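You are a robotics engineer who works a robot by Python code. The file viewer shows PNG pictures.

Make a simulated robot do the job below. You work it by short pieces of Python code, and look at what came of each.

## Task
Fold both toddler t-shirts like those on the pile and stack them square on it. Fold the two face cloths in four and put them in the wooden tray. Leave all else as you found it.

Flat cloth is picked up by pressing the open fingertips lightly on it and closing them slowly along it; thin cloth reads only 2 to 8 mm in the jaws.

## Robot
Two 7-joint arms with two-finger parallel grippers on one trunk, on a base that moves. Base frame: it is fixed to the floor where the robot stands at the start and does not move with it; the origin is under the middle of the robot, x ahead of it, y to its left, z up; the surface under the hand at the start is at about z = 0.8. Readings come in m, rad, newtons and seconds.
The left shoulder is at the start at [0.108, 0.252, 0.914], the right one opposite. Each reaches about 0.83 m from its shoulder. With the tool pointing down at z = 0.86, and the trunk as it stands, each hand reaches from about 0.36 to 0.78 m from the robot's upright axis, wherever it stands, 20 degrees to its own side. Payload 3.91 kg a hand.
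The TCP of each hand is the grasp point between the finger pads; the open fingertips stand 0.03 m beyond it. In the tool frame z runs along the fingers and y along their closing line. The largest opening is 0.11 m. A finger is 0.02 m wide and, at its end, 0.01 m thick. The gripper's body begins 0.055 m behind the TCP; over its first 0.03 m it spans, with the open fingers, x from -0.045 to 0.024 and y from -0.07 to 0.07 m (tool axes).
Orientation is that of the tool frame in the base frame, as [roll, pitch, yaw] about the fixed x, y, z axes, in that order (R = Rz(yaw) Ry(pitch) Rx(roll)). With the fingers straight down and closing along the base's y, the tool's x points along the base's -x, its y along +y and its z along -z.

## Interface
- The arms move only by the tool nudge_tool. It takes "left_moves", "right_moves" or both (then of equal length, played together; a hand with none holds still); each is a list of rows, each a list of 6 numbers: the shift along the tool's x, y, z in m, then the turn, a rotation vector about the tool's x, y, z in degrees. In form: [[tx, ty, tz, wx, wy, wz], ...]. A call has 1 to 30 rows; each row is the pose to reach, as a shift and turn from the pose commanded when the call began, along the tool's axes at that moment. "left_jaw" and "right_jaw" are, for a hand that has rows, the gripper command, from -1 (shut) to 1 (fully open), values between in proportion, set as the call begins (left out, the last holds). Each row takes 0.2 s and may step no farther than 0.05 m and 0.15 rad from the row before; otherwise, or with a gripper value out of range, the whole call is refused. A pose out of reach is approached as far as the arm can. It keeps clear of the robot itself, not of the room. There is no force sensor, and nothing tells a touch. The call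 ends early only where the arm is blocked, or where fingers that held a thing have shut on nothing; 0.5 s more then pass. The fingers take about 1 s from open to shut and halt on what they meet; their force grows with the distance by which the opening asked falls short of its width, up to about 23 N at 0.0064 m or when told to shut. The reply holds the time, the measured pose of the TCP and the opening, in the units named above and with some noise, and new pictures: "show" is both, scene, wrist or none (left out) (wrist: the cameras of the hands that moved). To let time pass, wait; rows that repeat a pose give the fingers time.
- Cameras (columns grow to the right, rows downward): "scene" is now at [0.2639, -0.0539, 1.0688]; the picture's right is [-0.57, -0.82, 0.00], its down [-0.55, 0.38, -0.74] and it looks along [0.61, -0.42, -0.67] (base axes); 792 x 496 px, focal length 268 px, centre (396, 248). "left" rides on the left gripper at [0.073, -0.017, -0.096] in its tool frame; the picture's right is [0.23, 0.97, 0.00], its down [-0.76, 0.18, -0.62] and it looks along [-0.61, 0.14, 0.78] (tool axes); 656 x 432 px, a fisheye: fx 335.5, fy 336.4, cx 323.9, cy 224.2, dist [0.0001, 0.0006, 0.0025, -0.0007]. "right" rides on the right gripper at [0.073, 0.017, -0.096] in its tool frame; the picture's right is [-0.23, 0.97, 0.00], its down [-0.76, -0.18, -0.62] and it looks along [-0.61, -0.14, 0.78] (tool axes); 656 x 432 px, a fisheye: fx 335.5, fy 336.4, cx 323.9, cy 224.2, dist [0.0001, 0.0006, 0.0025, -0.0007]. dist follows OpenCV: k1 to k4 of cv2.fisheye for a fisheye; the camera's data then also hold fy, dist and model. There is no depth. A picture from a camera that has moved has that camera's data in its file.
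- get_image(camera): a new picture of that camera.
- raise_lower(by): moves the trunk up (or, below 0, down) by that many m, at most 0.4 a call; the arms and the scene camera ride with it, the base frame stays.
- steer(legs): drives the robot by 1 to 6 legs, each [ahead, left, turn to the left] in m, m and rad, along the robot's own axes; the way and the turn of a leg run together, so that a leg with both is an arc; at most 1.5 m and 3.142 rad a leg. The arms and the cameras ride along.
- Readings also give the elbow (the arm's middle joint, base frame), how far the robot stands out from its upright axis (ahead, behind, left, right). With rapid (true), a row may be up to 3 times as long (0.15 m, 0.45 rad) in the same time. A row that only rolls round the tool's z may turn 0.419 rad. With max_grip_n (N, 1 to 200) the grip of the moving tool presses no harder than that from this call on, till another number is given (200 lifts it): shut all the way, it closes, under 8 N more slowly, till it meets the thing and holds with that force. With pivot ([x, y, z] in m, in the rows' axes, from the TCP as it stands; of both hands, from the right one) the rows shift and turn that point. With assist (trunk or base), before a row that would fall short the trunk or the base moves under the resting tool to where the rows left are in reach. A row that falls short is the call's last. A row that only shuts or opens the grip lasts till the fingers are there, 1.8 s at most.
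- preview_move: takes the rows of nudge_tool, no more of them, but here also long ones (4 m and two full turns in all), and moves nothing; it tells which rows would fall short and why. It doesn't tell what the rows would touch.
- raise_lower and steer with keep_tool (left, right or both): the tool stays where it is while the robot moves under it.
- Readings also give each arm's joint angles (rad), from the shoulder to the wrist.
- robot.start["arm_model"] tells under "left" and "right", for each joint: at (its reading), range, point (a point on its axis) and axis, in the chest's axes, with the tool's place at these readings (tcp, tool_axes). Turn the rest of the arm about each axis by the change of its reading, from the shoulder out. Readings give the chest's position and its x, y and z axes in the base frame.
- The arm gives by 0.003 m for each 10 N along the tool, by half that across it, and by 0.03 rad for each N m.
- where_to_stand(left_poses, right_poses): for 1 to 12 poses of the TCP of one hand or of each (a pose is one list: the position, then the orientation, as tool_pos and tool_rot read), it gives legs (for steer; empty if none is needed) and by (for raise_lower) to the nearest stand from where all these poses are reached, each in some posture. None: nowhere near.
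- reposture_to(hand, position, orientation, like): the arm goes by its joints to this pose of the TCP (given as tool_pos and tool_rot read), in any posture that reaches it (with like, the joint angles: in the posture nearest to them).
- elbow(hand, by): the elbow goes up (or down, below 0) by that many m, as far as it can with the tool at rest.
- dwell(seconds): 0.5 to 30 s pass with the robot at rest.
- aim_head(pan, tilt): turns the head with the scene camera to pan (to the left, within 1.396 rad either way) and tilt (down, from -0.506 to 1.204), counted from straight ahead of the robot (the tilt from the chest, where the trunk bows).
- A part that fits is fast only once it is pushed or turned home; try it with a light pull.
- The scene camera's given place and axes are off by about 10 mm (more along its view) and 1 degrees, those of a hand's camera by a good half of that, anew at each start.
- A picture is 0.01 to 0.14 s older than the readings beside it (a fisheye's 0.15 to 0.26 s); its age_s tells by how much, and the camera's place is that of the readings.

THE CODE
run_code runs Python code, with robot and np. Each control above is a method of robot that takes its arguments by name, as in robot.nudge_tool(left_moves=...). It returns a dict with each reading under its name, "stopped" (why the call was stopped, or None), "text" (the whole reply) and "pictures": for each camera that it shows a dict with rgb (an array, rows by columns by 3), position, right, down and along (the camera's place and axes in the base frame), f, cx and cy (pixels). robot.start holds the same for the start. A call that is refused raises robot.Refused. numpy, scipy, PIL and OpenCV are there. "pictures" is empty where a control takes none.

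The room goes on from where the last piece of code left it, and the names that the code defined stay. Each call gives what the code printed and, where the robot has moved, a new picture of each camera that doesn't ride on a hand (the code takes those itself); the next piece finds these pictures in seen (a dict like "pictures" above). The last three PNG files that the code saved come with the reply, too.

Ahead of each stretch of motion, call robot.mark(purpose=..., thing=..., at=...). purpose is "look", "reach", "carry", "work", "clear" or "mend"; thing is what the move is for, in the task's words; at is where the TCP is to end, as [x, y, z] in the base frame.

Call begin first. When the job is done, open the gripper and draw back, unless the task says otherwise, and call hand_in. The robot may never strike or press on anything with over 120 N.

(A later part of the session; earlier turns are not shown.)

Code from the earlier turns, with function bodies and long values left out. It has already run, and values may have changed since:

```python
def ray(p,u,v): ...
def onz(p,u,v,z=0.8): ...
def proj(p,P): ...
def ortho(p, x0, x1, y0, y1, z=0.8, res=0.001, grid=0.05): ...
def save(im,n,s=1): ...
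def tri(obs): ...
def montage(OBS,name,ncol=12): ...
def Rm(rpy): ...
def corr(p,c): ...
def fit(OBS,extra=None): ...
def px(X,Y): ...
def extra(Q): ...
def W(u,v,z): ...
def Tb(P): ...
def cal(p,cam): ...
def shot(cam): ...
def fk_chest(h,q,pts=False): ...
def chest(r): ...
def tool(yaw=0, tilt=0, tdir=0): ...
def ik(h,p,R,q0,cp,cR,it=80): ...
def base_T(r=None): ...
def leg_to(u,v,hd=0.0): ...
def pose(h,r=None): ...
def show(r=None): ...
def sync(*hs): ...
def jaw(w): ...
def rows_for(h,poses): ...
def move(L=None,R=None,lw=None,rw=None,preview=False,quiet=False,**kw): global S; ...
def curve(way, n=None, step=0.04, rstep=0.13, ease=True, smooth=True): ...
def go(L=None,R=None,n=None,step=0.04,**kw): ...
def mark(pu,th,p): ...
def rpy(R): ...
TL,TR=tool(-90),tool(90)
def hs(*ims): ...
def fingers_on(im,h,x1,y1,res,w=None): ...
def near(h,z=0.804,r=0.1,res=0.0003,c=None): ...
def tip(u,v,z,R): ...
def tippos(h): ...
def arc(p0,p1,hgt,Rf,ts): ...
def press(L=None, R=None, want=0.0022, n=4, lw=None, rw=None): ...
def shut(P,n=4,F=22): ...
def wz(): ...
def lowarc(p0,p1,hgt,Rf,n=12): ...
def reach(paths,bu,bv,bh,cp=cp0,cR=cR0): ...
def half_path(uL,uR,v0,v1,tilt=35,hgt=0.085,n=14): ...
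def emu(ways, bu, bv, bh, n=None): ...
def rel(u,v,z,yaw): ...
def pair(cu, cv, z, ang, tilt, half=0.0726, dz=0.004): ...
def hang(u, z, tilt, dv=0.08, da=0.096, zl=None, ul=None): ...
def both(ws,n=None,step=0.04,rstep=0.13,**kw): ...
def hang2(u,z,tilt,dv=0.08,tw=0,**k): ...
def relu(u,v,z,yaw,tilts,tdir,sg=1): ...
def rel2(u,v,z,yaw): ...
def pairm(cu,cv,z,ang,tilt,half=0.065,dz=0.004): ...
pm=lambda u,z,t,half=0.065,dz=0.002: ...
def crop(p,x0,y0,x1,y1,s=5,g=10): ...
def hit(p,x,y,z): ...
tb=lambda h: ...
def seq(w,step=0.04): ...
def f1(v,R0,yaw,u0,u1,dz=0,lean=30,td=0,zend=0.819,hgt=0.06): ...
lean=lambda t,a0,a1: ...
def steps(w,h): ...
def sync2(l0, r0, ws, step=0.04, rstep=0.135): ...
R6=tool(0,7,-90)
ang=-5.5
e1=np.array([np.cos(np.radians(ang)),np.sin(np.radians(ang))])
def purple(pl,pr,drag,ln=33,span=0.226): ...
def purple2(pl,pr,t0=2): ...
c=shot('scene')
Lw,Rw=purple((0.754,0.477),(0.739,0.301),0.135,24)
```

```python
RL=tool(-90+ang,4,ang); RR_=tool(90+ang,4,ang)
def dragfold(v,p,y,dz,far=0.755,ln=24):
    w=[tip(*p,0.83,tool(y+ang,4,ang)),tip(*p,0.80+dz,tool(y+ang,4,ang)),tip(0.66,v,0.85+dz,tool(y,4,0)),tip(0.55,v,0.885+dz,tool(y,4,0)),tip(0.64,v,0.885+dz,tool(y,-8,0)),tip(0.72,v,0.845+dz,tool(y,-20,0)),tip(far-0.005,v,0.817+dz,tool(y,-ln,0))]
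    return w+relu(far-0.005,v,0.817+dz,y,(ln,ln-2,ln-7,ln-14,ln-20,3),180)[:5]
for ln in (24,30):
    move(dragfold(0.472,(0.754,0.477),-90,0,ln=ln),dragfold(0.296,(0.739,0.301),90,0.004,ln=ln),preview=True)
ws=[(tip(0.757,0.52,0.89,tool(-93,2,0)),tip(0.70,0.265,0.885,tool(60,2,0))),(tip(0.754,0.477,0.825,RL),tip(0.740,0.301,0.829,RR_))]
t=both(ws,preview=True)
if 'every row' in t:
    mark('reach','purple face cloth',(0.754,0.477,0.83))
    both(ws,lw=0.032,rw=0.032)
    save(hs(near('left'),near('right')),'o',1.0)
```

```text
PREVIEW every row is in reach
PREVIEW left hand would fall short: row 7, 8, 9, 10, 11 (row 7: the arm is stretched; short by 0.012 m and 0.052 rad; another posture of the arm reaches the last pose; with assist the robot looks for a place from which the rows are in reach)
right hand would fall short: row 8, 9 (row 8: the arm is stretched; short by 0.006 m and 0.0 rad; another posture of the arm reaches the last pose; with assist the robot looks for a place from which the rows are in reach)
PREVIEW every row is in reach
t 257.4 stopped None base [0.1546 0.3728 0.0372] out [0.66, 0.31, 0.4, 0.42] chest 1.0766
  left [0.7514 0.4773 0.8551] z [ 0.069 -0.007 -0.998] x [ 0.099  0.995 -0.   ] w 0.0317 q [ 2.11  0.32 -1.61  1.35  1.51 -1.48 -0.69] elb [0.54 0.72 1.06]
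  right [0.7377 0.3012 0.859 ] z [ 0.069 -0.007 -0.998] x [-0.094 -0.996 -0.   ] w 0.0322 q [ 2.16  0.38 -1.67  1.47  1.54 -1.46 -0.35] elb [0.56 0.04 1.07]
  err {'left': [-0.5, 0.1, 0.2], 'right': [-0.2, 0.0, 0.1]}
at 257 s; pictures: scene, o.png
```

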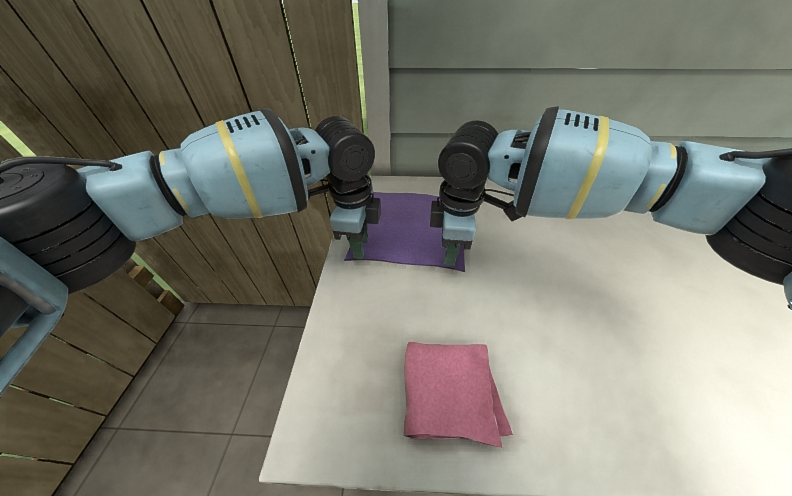

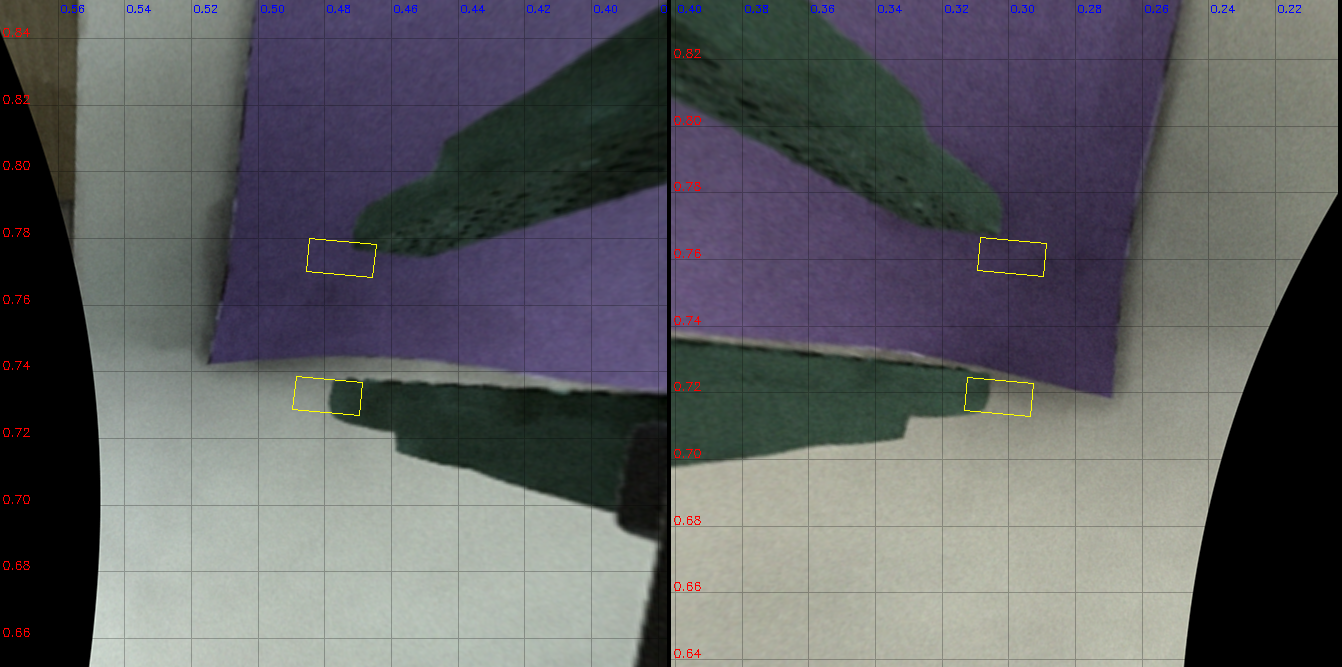

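```python
P=press(L=tip(0.7555,0.477,0.7985,RL),R=tip(0.7385,0.302,0.8025,RR_),n=3)
shut(P)
a,b=wz(); c=shot('scene')
save(hs(near('left',c=a),near('right',c=b),ortho(c,0.66,1.04,0.2,0.56,z=0.803,res=0.00057)),'o',1.0)
```

```text
err {'left': [-0.0, 0.7, 1.1], 'right': [-0.2, 0.3, 1.8]}
contact z {'left': np.float64(0.8295), 'right': np.float64(0.8342)}
t 259.2 stopped None base [0.1546 0.3728 0.0372] out [0.66, 0.31, 0.4, 0.42] chest 1.0767
  left [0.7524 0.476  0.8324] z [ 0.075 -0.013 -0.997] x [ 0.102  0.995 -0.005] w 0.0048 q [ 2.07  0.32 -1.62  1.33  1.48 -1.44 -0.7 ] elb [0.54 0.71 1.05]
  right [0.7359 0.3023 0.8348] z [ 0.077 -0.003 -0.997] x [-0.096 -0.995 -0.004] w 0.0055 q [ 2.12  0.38 -1.68  1.47  1.5  -1.43 -0.34] elb [0.56 0.04 1.06]
  err {'left': [-1.0, -1.2, 5.1], 'right': [-0.5, 0.1, 2.8]}
at 259 s; pictures: scene, w.png, o.png
```

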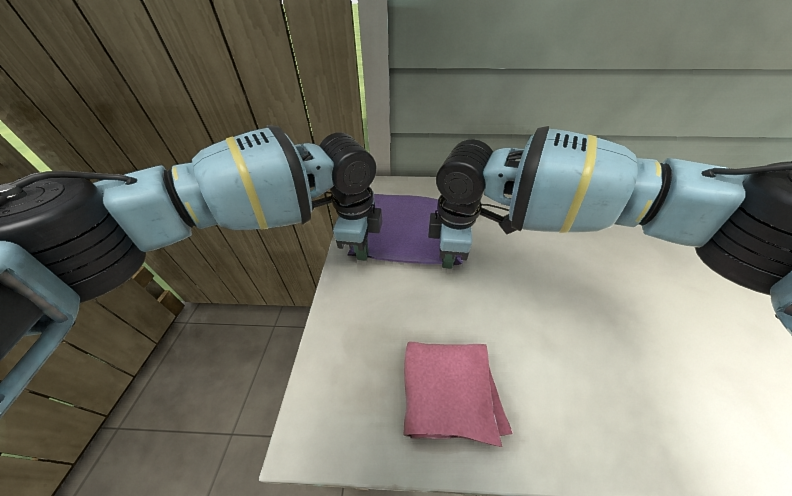

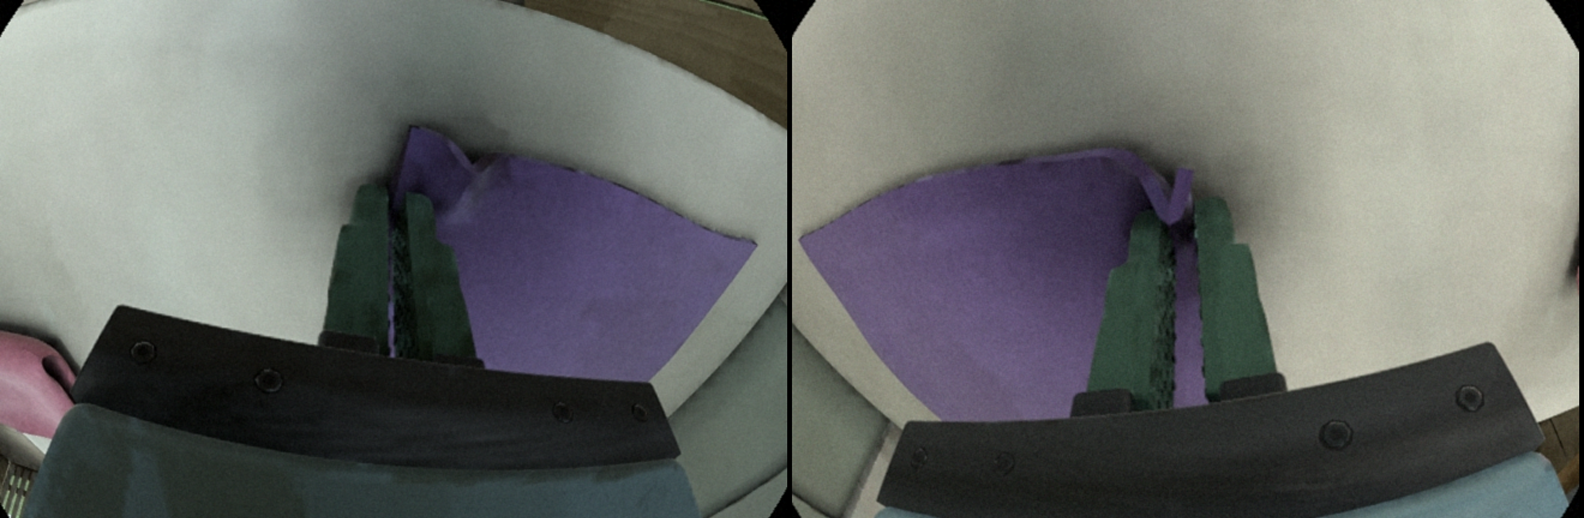

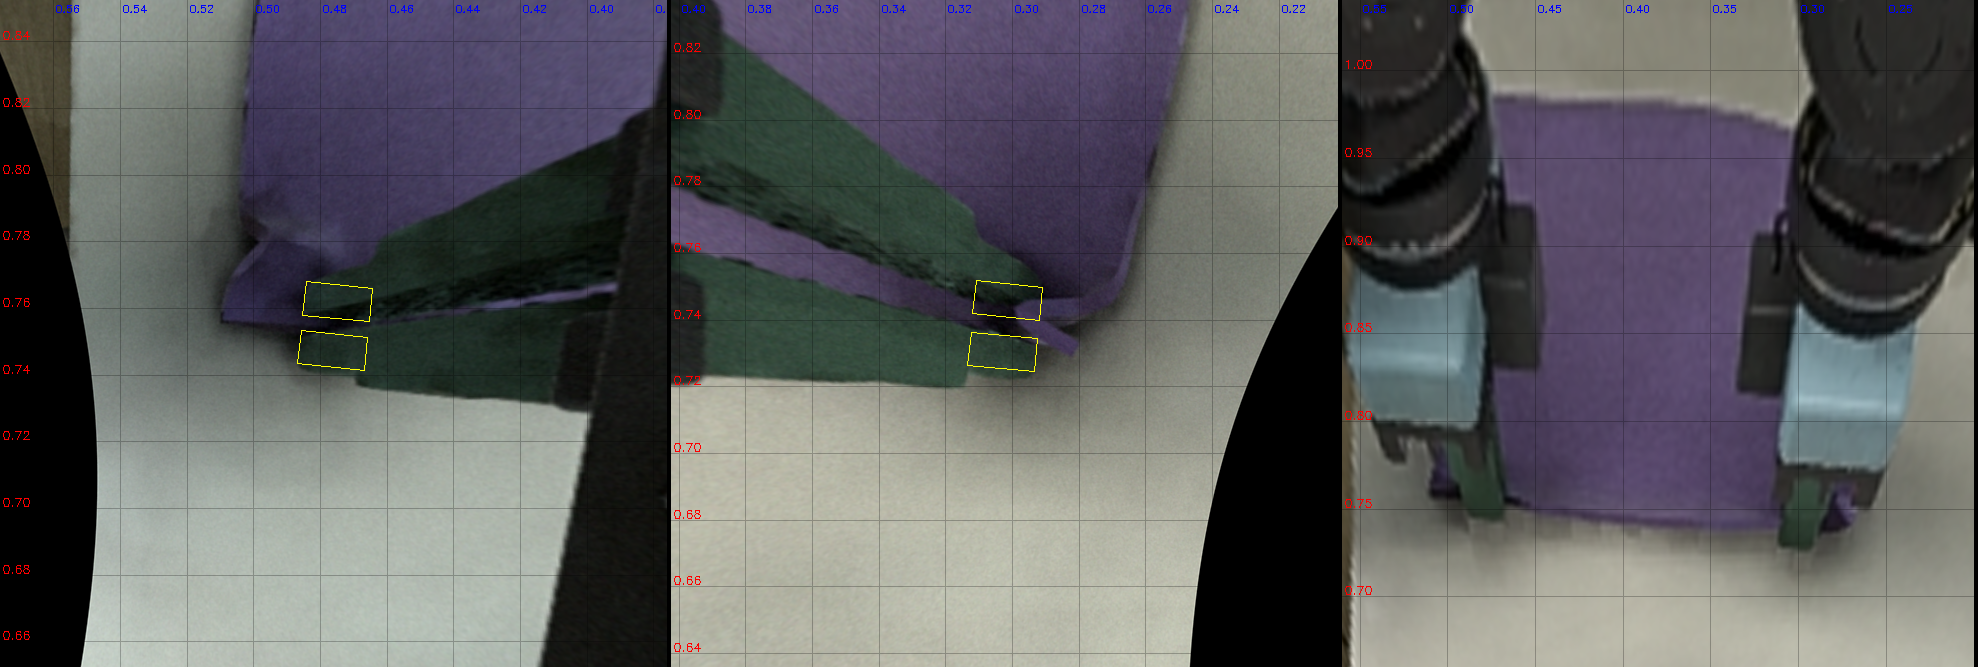

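```python
ws=[(tip(0.745,0.477,0.822,RL),tip(0.73,0.302,0.826,RR_)),(tip(0.665,0.474,0.862,tool(-91,6,0)),tip(0.662,0.298,0.866,tool(89,6,0))),(tip(0.548,0.472,0.888,tool(-90,4,0)),tip(0.548,0.296,0.892,tool(90,4,0)))]
mark('work','purple face cloth',(0.548,0.472,0.918))
both(ws,step=0.028)
a,b=wz(); c=shot('scene')
save(hs(*[ortho(x,0.52,0.84,0.22,0.54,z=0.803,res=0.0005,grid=0.02) for x in (a,b,c)]),'o',1.0)
```

```text
t 261.8 stopped None base [0.1546 0.3728 0.0372] out [0.45, 0.31, 0.46, 0.46] chest 1.0772
  left [0.5454 0.4722 0.9184] z [ 0.07   0.003 -0.998] x [-0.     1.     0.003] w 0.0025 q [ 2.23  0.53 -1.54  2.18  1.62 -1.59  0.04] elb [0.52 0.78 1.1 ]
  right [0.5454 0.2957 0.9218] z [ 0.074 -0.003 -0.997] x [-0.004 -1.     0.003] w 0.0041 q [ 2.3   0.54 -1.59  2.21  1.66 -1.56  0.14] elb [ 0.54 -0.01  1.12]
  err {'left': [-0.5, 0.2, 0.5], 'right': [-0.5, -0.3, -0.1]}
at 262 s; pictures: scene, w.png, o.png
```

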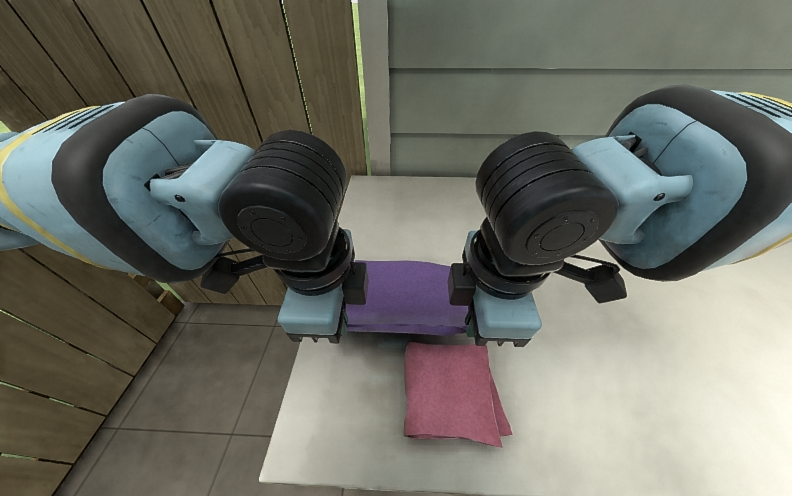

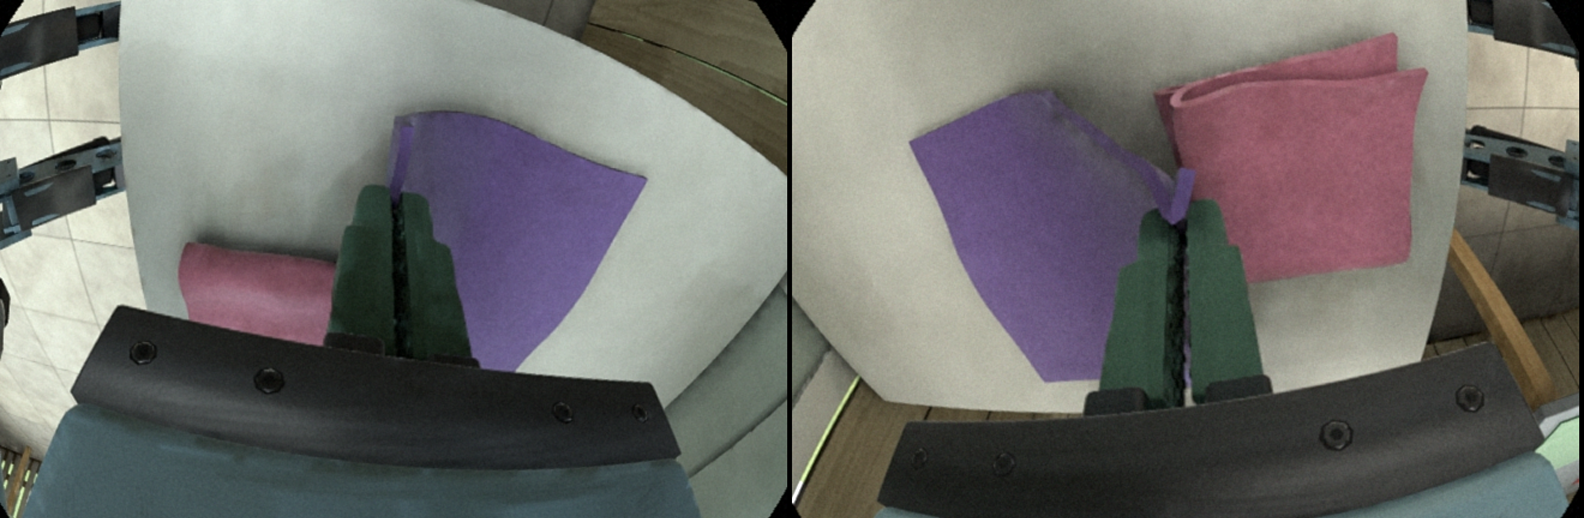

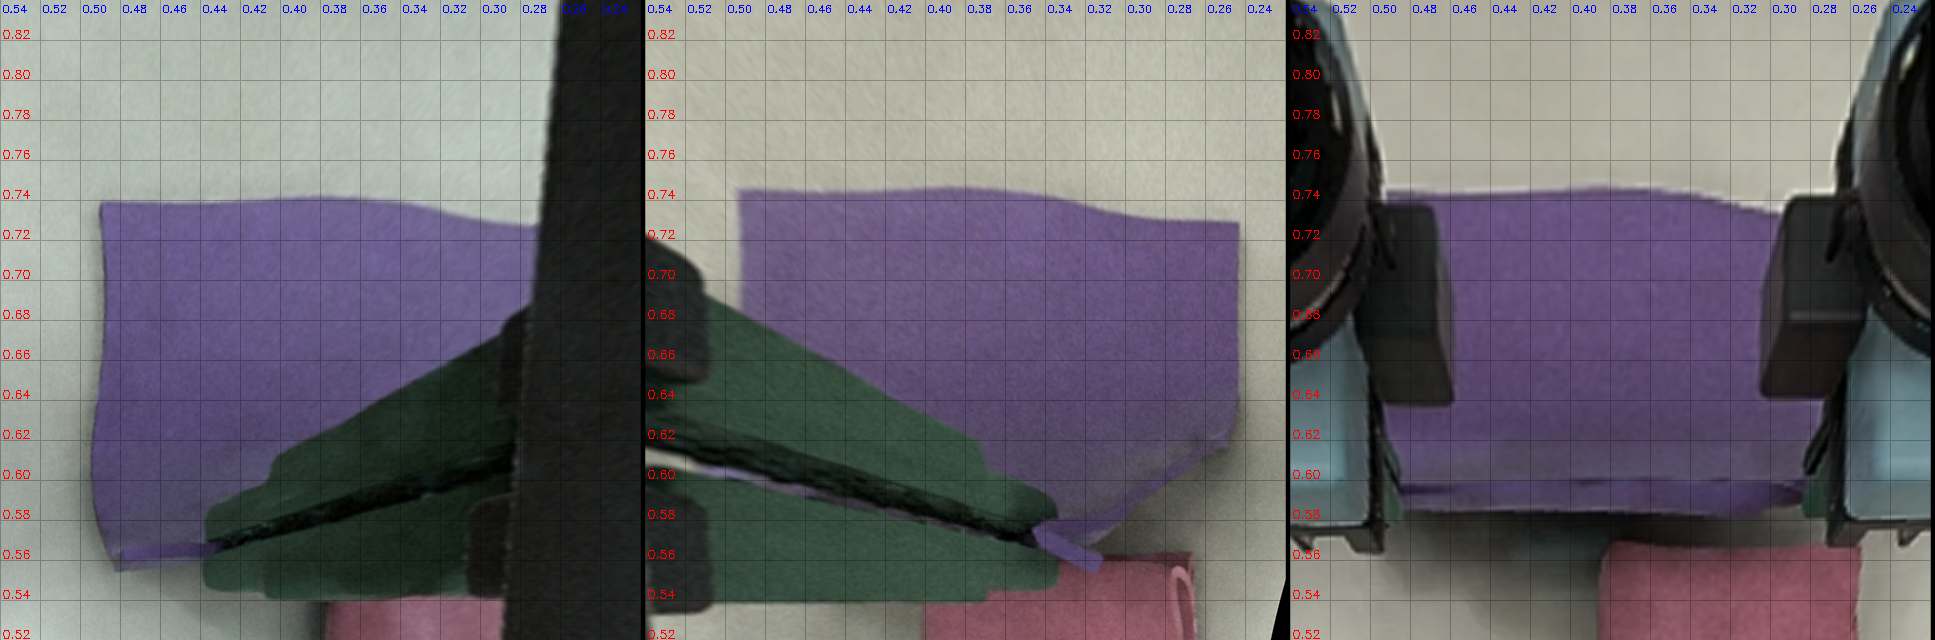

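```python
ws=[(tip(0.615,0.462,0.885,tool(-91,-6,0)),tip(0.605,0.286,0.885,tool(89,-6,0))),(tip(0.685,0.455,0.86,tool(-92,-18,0)),tip(0.667,0.279,0.86,tool(88,-18,0))),(tip(0.733,0.453,0.817,tool(-92,-27,0)),tip(0.711,0.277,0.823,tool(88,-27,0)))]
t=both(ws,step=0.028,preview=True)
if 'every row' in t:
    mark('work','purple face cloth',ws[-1][0][0])
    both(ws,step=0.028)
    a,b=wz(); c=shot('scene')
    save(hs(*[ortho(x,0.54,0.80,0.21,0.53,z=0.807,res=0.0005,grid=0.02) for x in (a,b,c)]),'o',1.0)
```

```text
PREVIEW every row is in reach
t 264.4 stopped None base [0.1546 0.3728 0.0372] out [0.74, 0.31, 0.31, 0.37] chest 1.0769
  left [0.7461 0.4529 0.8441] z [-0.449  0.002 -0.893] x [ 0.033  0.999 -0.014] w 0.0025 q [ 2.05 -0.09 -1.6   0.46  1.78 -1.9  -1.06] elb [0.55 0.58 1.04]
  right [0.7243 0.277  0.8501] z [-0.449 -0.004 -0.893] x [-0.03  -0.999  0.019] w 0.0041 q [ 2.08  0.25 -1.63  0.99  1.9  -1.81 -0.72] elb [0.57 0.08 1.05]
  err {'left': [-0.5, -0.1, 0.4], 'right': [-0.4, 0.0, 0.4]}
at 264 s; pictures: scene, w.png, o.png
```

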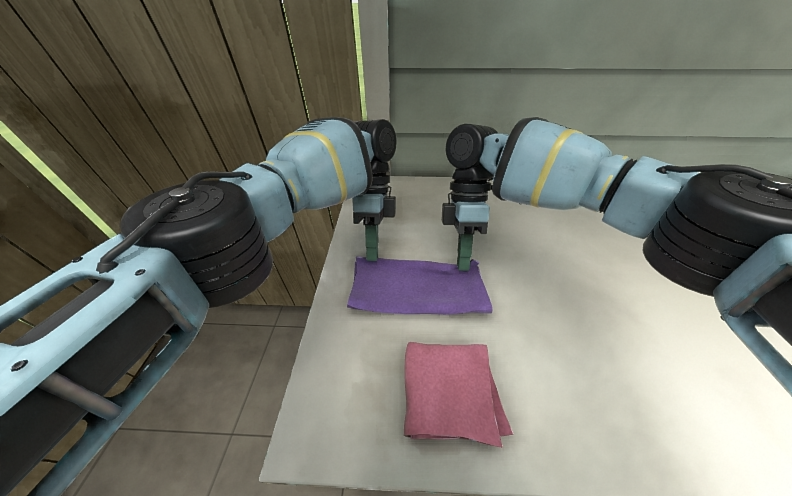

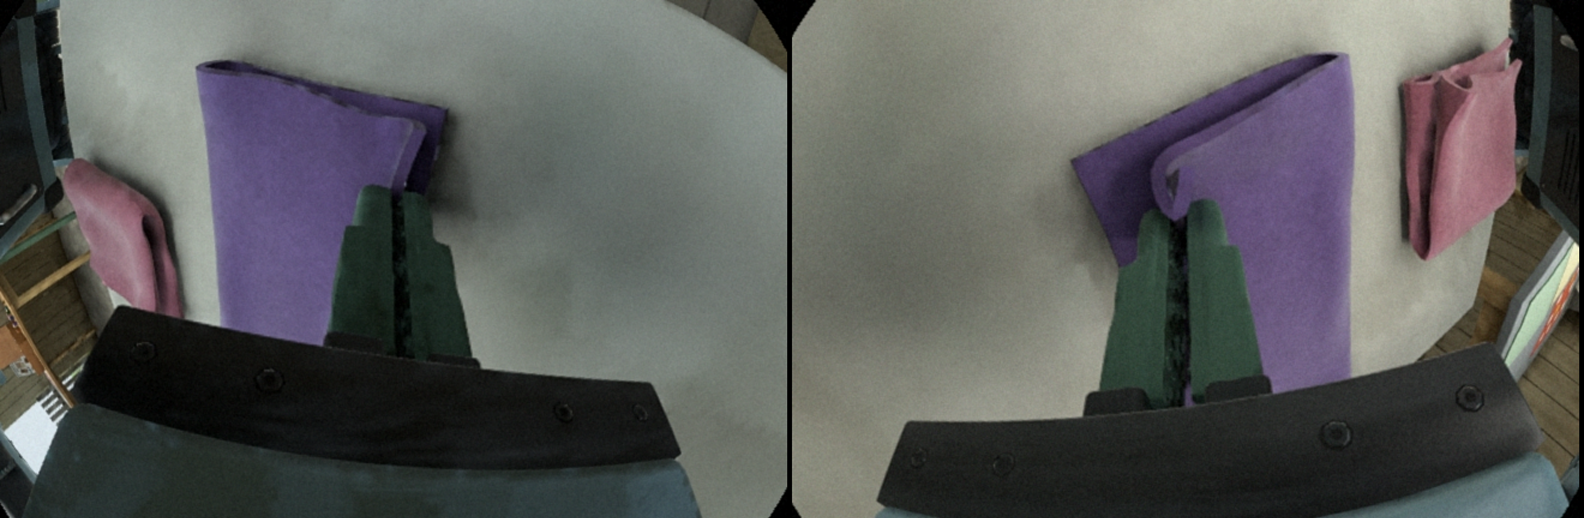

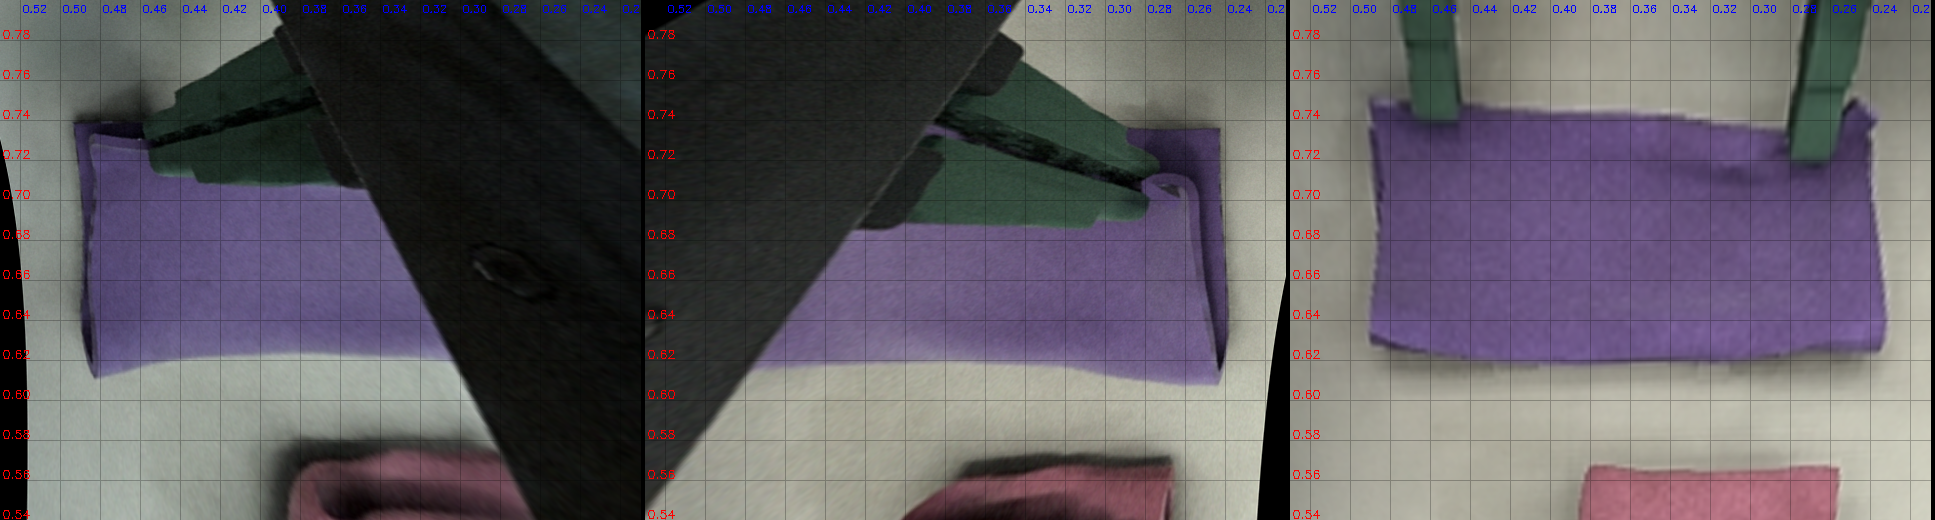

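```python
sw=((0,0.818,25),(0.002,0.819,21),(0.007,0.818,16),(0.016,0.817,11),(0.028,0.816,6),(0.042,0.818,3),(0.052,0.83,1))
rl=[tip(0.733+d,0.453,z,tool(-92,-t,0)) for d,z,t in sw]
rr=[tip(0.711+d*1.1,0.277,z+0.004,tool(88,-t,0)) for d,z,t in sw]
cl,cr=sync2(rl[-1],rr[-1],[(tip(0.78,0.445,0.86,tool(-84)),tip(0.765,0.25,0.865,tool(84))),(tip(0.73,0.36,0.885,tool(-45)),tip(0.65,0.12,0.91,tool(55))),(tip(0.679,0.259,0.845,tool(0,7,90)),tip(0.53,0.07,0.92,tool(25)))])
print(len(cl),steps(rl+cl,'left'),steps(rr+cr,'right'))
t=move(rl+cl,rr+cr,preview=True)
move(L=(rl+cl)[::2]+[tip(0.679,0.259,0.80,tool(0,7,90))]+lowarc((0.679,0.259,0.802),(0.679,0.45,0.828),0.06,lambda t:tool(0,lean(t,-7,33),-90),6),R=(rr+cr)[::2]+[cr[-1]]*7,preview=True)
```

```text
13 (np.float64(0.030226756964492986), 0.12925963820539815) (np.float64(0.03890939688483863), 0.096116138501639)
PREVIEW left hand would fall short: row 19, 20 (row 19: the arm would meet the robot's body; short by 0.019 m and 0.105 rad; no clear posture reaches the last pose from here; it does with the base 0.1 m ahead and 0.0 to the left; it does with the tool turned by [-0.244, -0.105, -0.017] rad about the base axes; with assist the robot looks for a place from which the rows are in reach)
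PREVIEW left hand would fall short: row 10, 11 (row 10: the arm would meet the robot's body; short by 0.019 m and 0.105 rad; another posture of the arm reaches the last pose; with assist the robot looks for a place from which the rows are in reach)
at 264 s; pictures: scene
```

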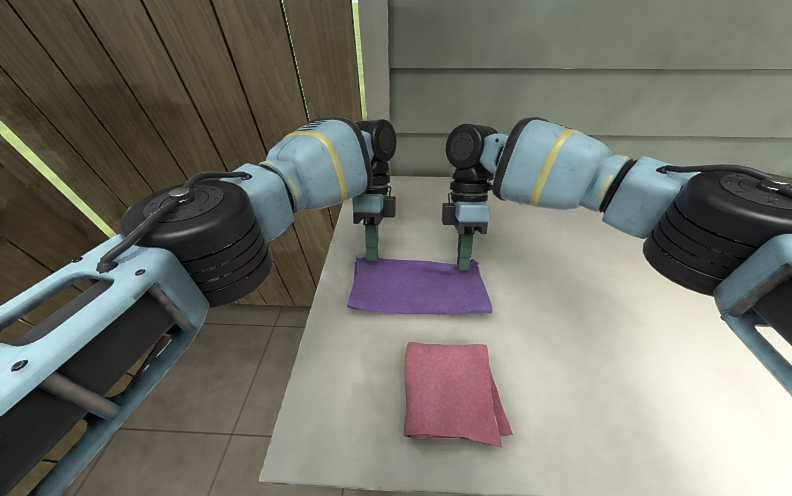

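```python
cl,cr=sync2(rl[-1],rr[-1],[(tip(0.78,0.47,0.86,tool(-98)),tip(0.76,0.285,0.862,tool(80))),(tip(0.745,0.59,0.90,tool(-120)),tip(0.715,0.37,0.885,tool(42))),(tip(0.71,0.67,0.92,tool(-140)),tip(0.679,0.473,0.848,tool(0,7,-90)))])
print(len(cl),steps(rl+cl,'left'),steps(rr+cr,'right'))
t=move(rl+cl,rr+cr,preview=True)
Rw=(rr+cr)[1::2]+[tip(0.679,0.473,0.804,tool(0,7,-90))]+lowarc((0.679,0.473,0.806),(0.679,0.285,0.83),0.06,lambda t:tool(0,lean(t,-7,33),90),5)+[tip(0.679,0.22,0.83,tool(0)),tip(0.6,0.27,0.89,tool(0)),tip(0.497,0.372,0.86,tool(0,10,-90)),tip(0.497,0.372,0.806,tool(0,10,-90)),tip(0.52,0.33,0.95,tool(40)),tip(0.58,0.29,0.99,TR)]
Lw=(rl+cl)[1::2]+[cl[-1]]*7+[tip(0.69,0.5,0.89,tool(-165)),tip(0.68,0.36,0.86,tool(-180,10,-90)),tip(0.68,0.36,0.802,tool(-180,10,-90)),tip(0.66,0.42,0.95,tool(-140)),tip(0.58,0.46,0.99,TL)]
print(len(Lw),len(Rw)); move(Lw,Rw,preview=True)
```

```text
12 (np.float64(0.033853061640017515), 0.10146892822036914) (np.float64(0.02971705207421274), 0.13448974252724408)
PREVIEW every row is in reach
21 21
PREVIEW every row is in reach
at 264 s; pictures: scene
```

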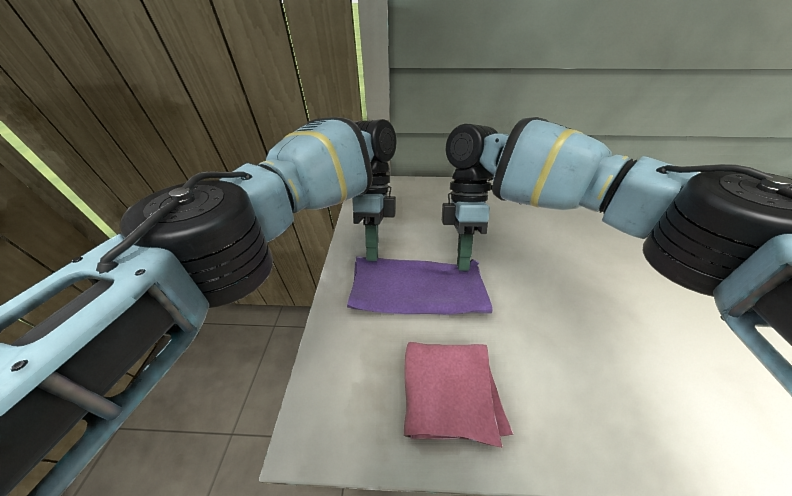

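```python
cl,cr=sync2(rl[-1],rr[-1],[(tip(0.78,0.47,0.86,tool(-98)),tip(0.76,0.285,0.862,tool(80))),(tip(0.745,0.60,0.90,tool(-120)),tip(0.715,0.37,0.885,tool(42))),(tip(0.71,0.69,0.92,tool(-140)),tip(0.679,0.475,0.845,tool(0,7,-90)))])
print(steps(rl+cl,'left'),steps(rr+cr,'right'))
mark('clear','purple face cloth',rr[-1][0])
move(rl+cl,rr+cr,lw=0.032,rw=0.036)
a,b=wz(); c=shot('scene')
save(hs(*[ortho(x,0.54,0.80,0.21,0.53,z=0.807,res=0.0005,grid=0.02) for x in (b,c)],near('right',c=b,z=0.807)),'o',1.0)
```

```text
(np.float64(0.03384382314763181), 0.10146892822036914) (np.float64(0.02971705207421274), 0.13448974252724408)
t 268.7 stopped None base [0.1546 0.3728 0.0372] out [0.64, 0.31, 0.55, 0.32] chest 1.0762
  left [0.7101 0.6902 0.9502] z [ 0.004 -0.001 -1.   ] x [0.768 0.641 0.002] w 0.0315 q [ 2.27  0.83 -1.56  1.56  1.66 -1.69 -1.76] elb [0.45 0.86 1.1 ]
  right [0.6791 0.4783 0.8741] z [ 0.    -0.127 -0.992] x [-1.    -0.002  0.   ] w 0.0361 q [ 2.22 -0.16 -1.73  1.08  1.7  -1.58  1.27] elb [0.56 0.22 1.09]
  err {'left': [0.1, 0.2, 0.2], 'right': [0.1, -0.4, -0.7]}
at 269 s; pictures: scene, w.png, o.png
```

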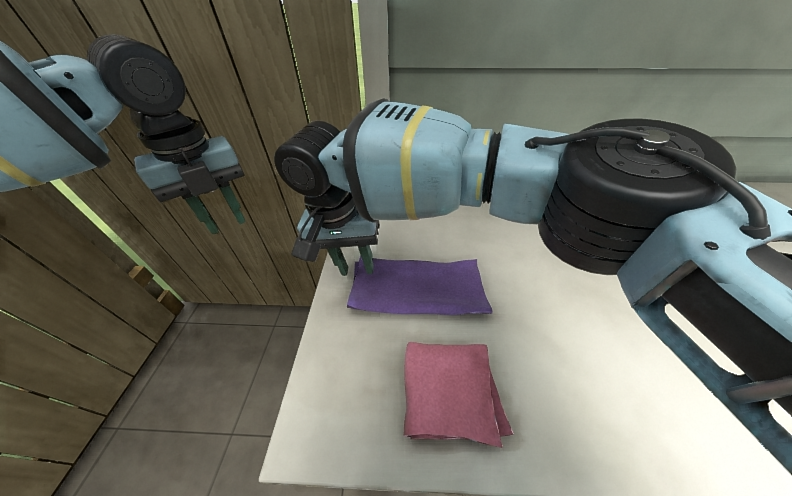

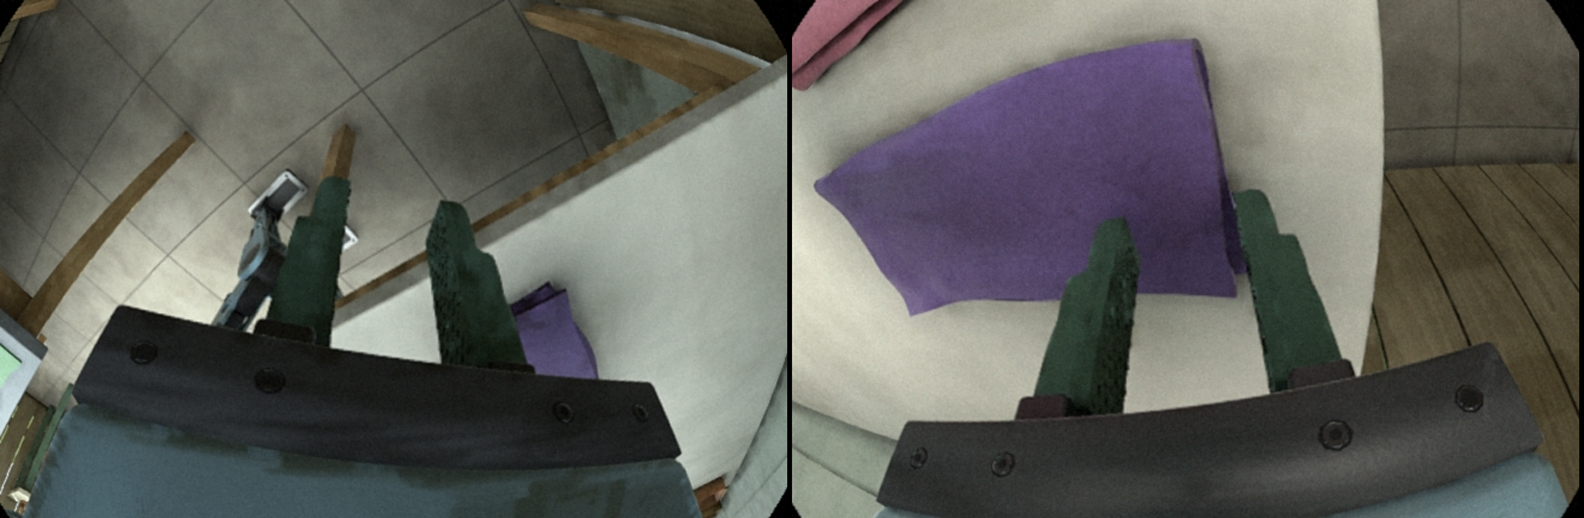

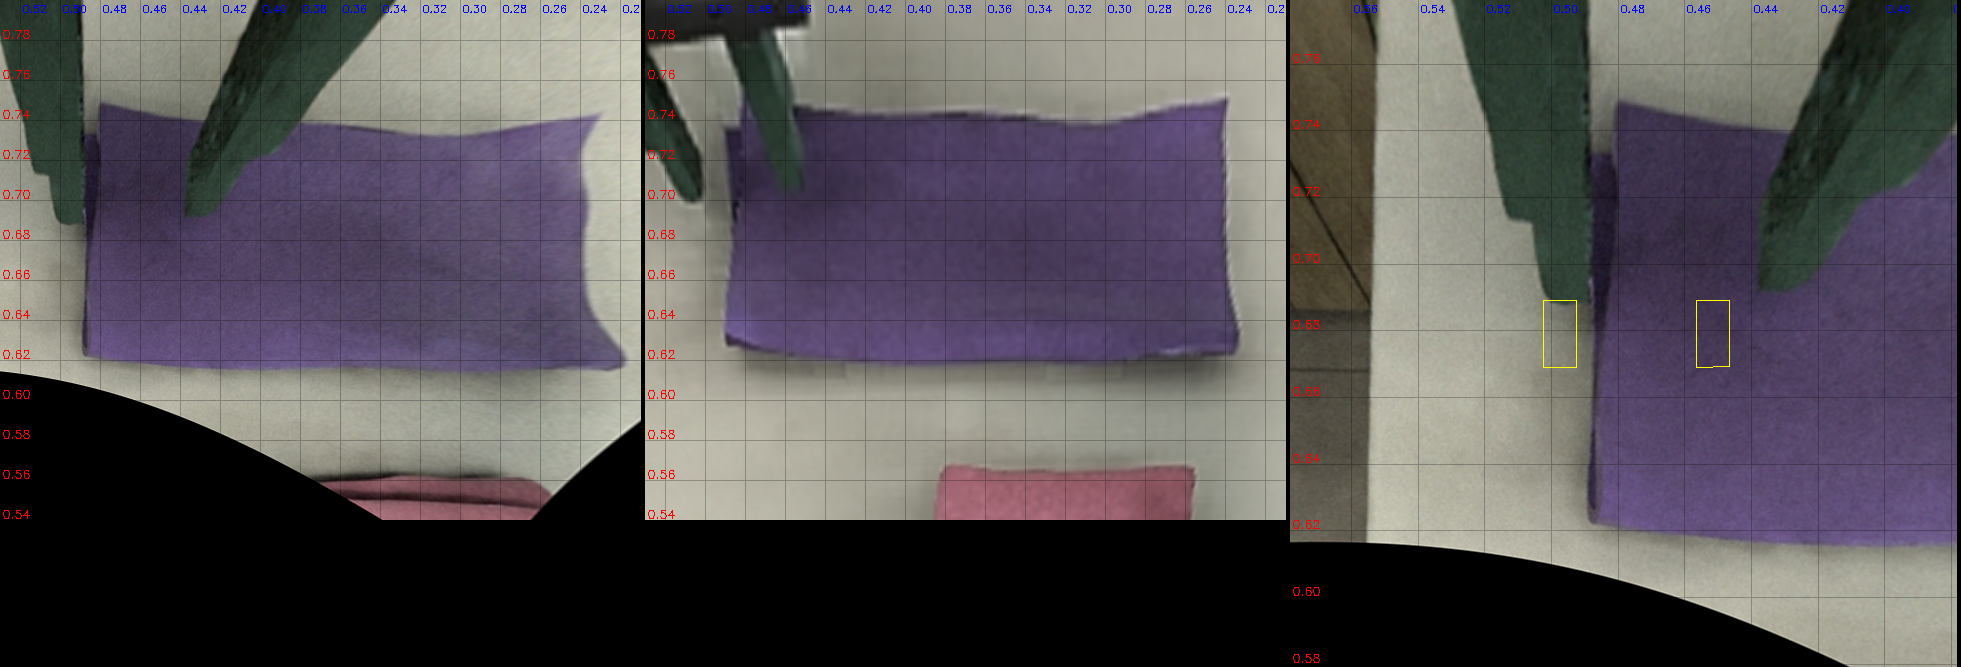

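```python
mark('reach','purple face cloth',(0.681,0.478,0.835))
P=press(R=tip(0.681,0.4745,0.804,R6),n=3)
shut(P)
a,b=wz(); c=shot('scene')
save(hs(near('right',c=b),ortho(c,0.54,0.80,0.21,0.53,z=0.807,res=0.0005,grid=0.02)),'o',1.0)
```

```text
err {'left': [-0.3, 0.2, 0.4], 'right': [-0.6, 0.2, 1.0]}
contact z {'right': np.float64(0.8348)}
t 270.5 stopped None base [0.1546 0.3728 0.0372] out [0.64, 0.31, 0.55, 0.32] chest 1.0763
  left [0.7095 0.6899 0.9502] z [ 0.003 -0.002 -1.   ] x [0.767 0.641 0.001] w 0.0315 q [ 2.27  0.83 -1.56  1.56  1.66 -1.69 -1.75] elb [0.45 0.86 1.1 ]
  right [0.6806 0.4775 0.8356] z [ 0.004 -0.131 -0.991] x [-1.    -0.004 -0.004] w 0.006 q [ 2.15 -0.17 -1.76  1.06  1.64 -1.54  1.26] elb [0.56 0.22 1.07]
  err {'left': [-0.5, -0.1, 0.2], 'right': [-0.4, -0.7, 3.0]}
at 271 s; pictures: scene, w.png, o.png
```

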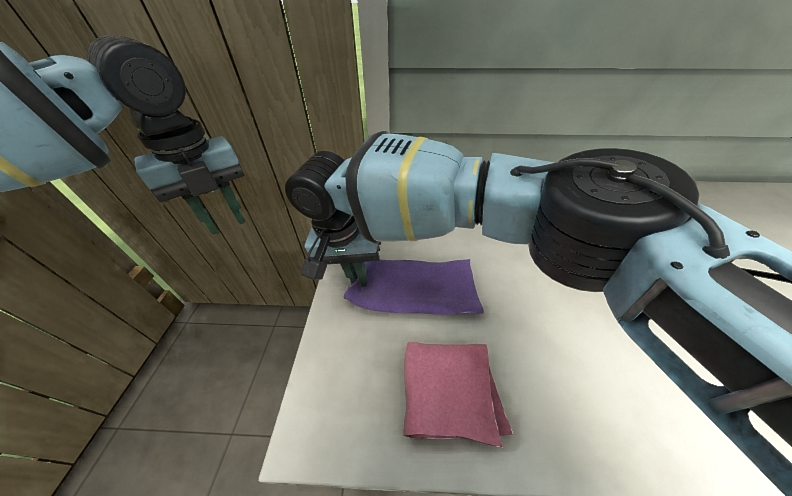

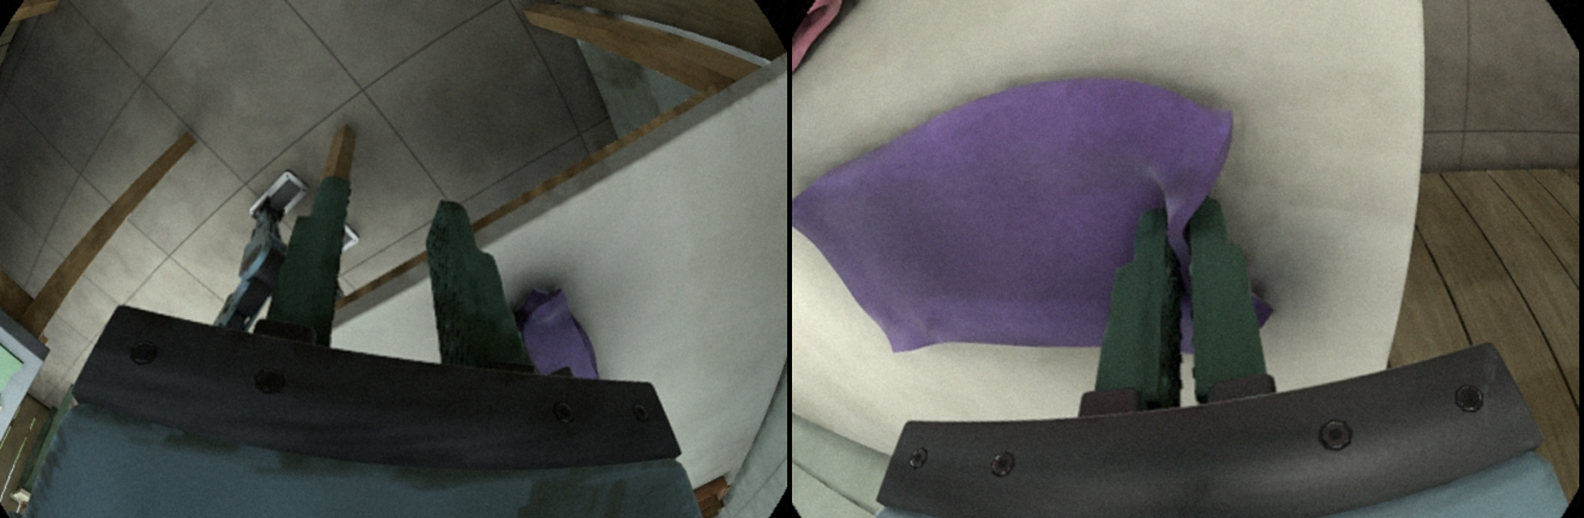

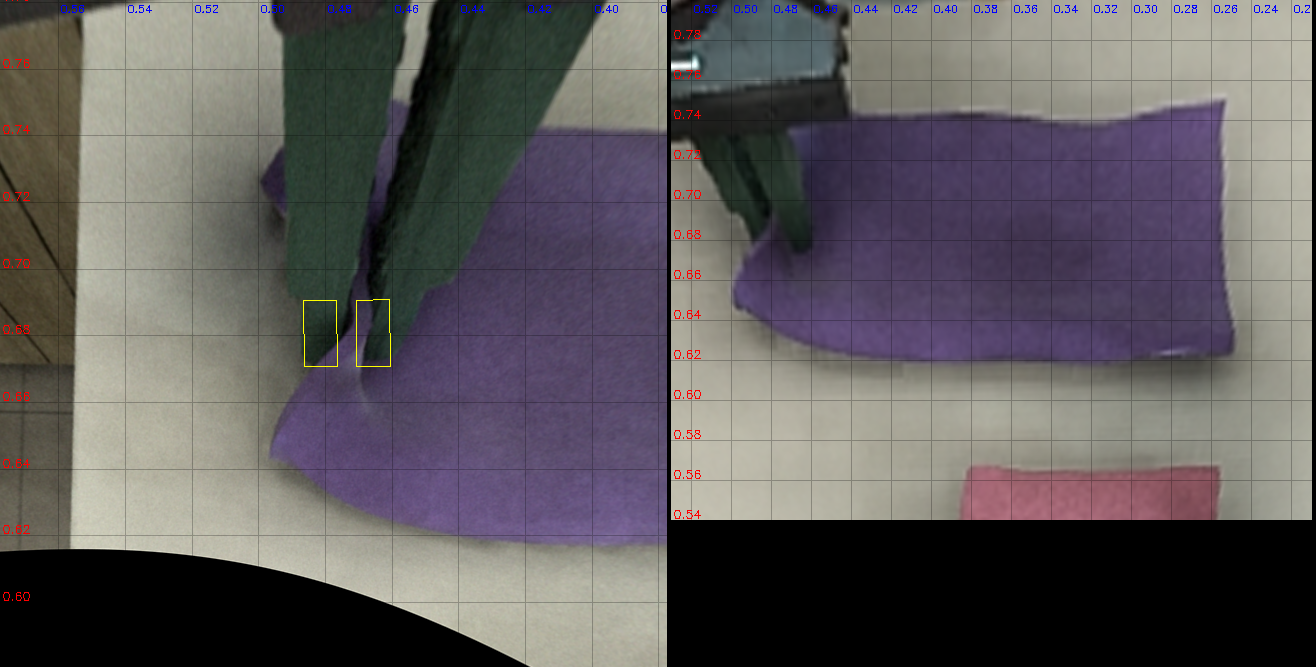

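```python
AR=lowarc((0.681,0.4745,0.806),(0.683,0.274,0.831),0.062,lambda t:tool(0,lean(t,-7,33),90),12)
t=move(R=AR,preview=True)
mark('work','purple face cloth',AR[-1][0])
move(R=AR[:5])
a,b=wz(); c=shot('scene')
save(crop(c,320,220,520,340,6),'o',1.0)
```

```text
PREVIEW every row is in reach
t 272.0 stopped None base [0.1545 0.3728 0.0372] out [0.64, 0.31, 0.55, 0.37] chest 1.0771
  left [0.7098 0.6904 0.95  ] z [ 0.004 -0.004 -1.   ] x [0.766 0.643 0.001] w 0.0315 q [ 2.27  0.83 -1.56  1.56  1.66 -1.68 -1.75] elb [0.45 0.86 1.1 ]
  right [0.6813 0.3952 0.9049] z [ 0.002  0.167 -0.986] x [-1.    -0.002 -0.002] w 0.0048 q [ 2.23  0.27 -1.63  1.54  1.71 -1.38  1.29] elb [0.57 0.08 1.1 ]
  err {'left': [-0.2, 0.4, -0.0], 'right': [-0.5, 0.1, 0.8]}
at 272 s; pictures: scene, w.png, o.png
```

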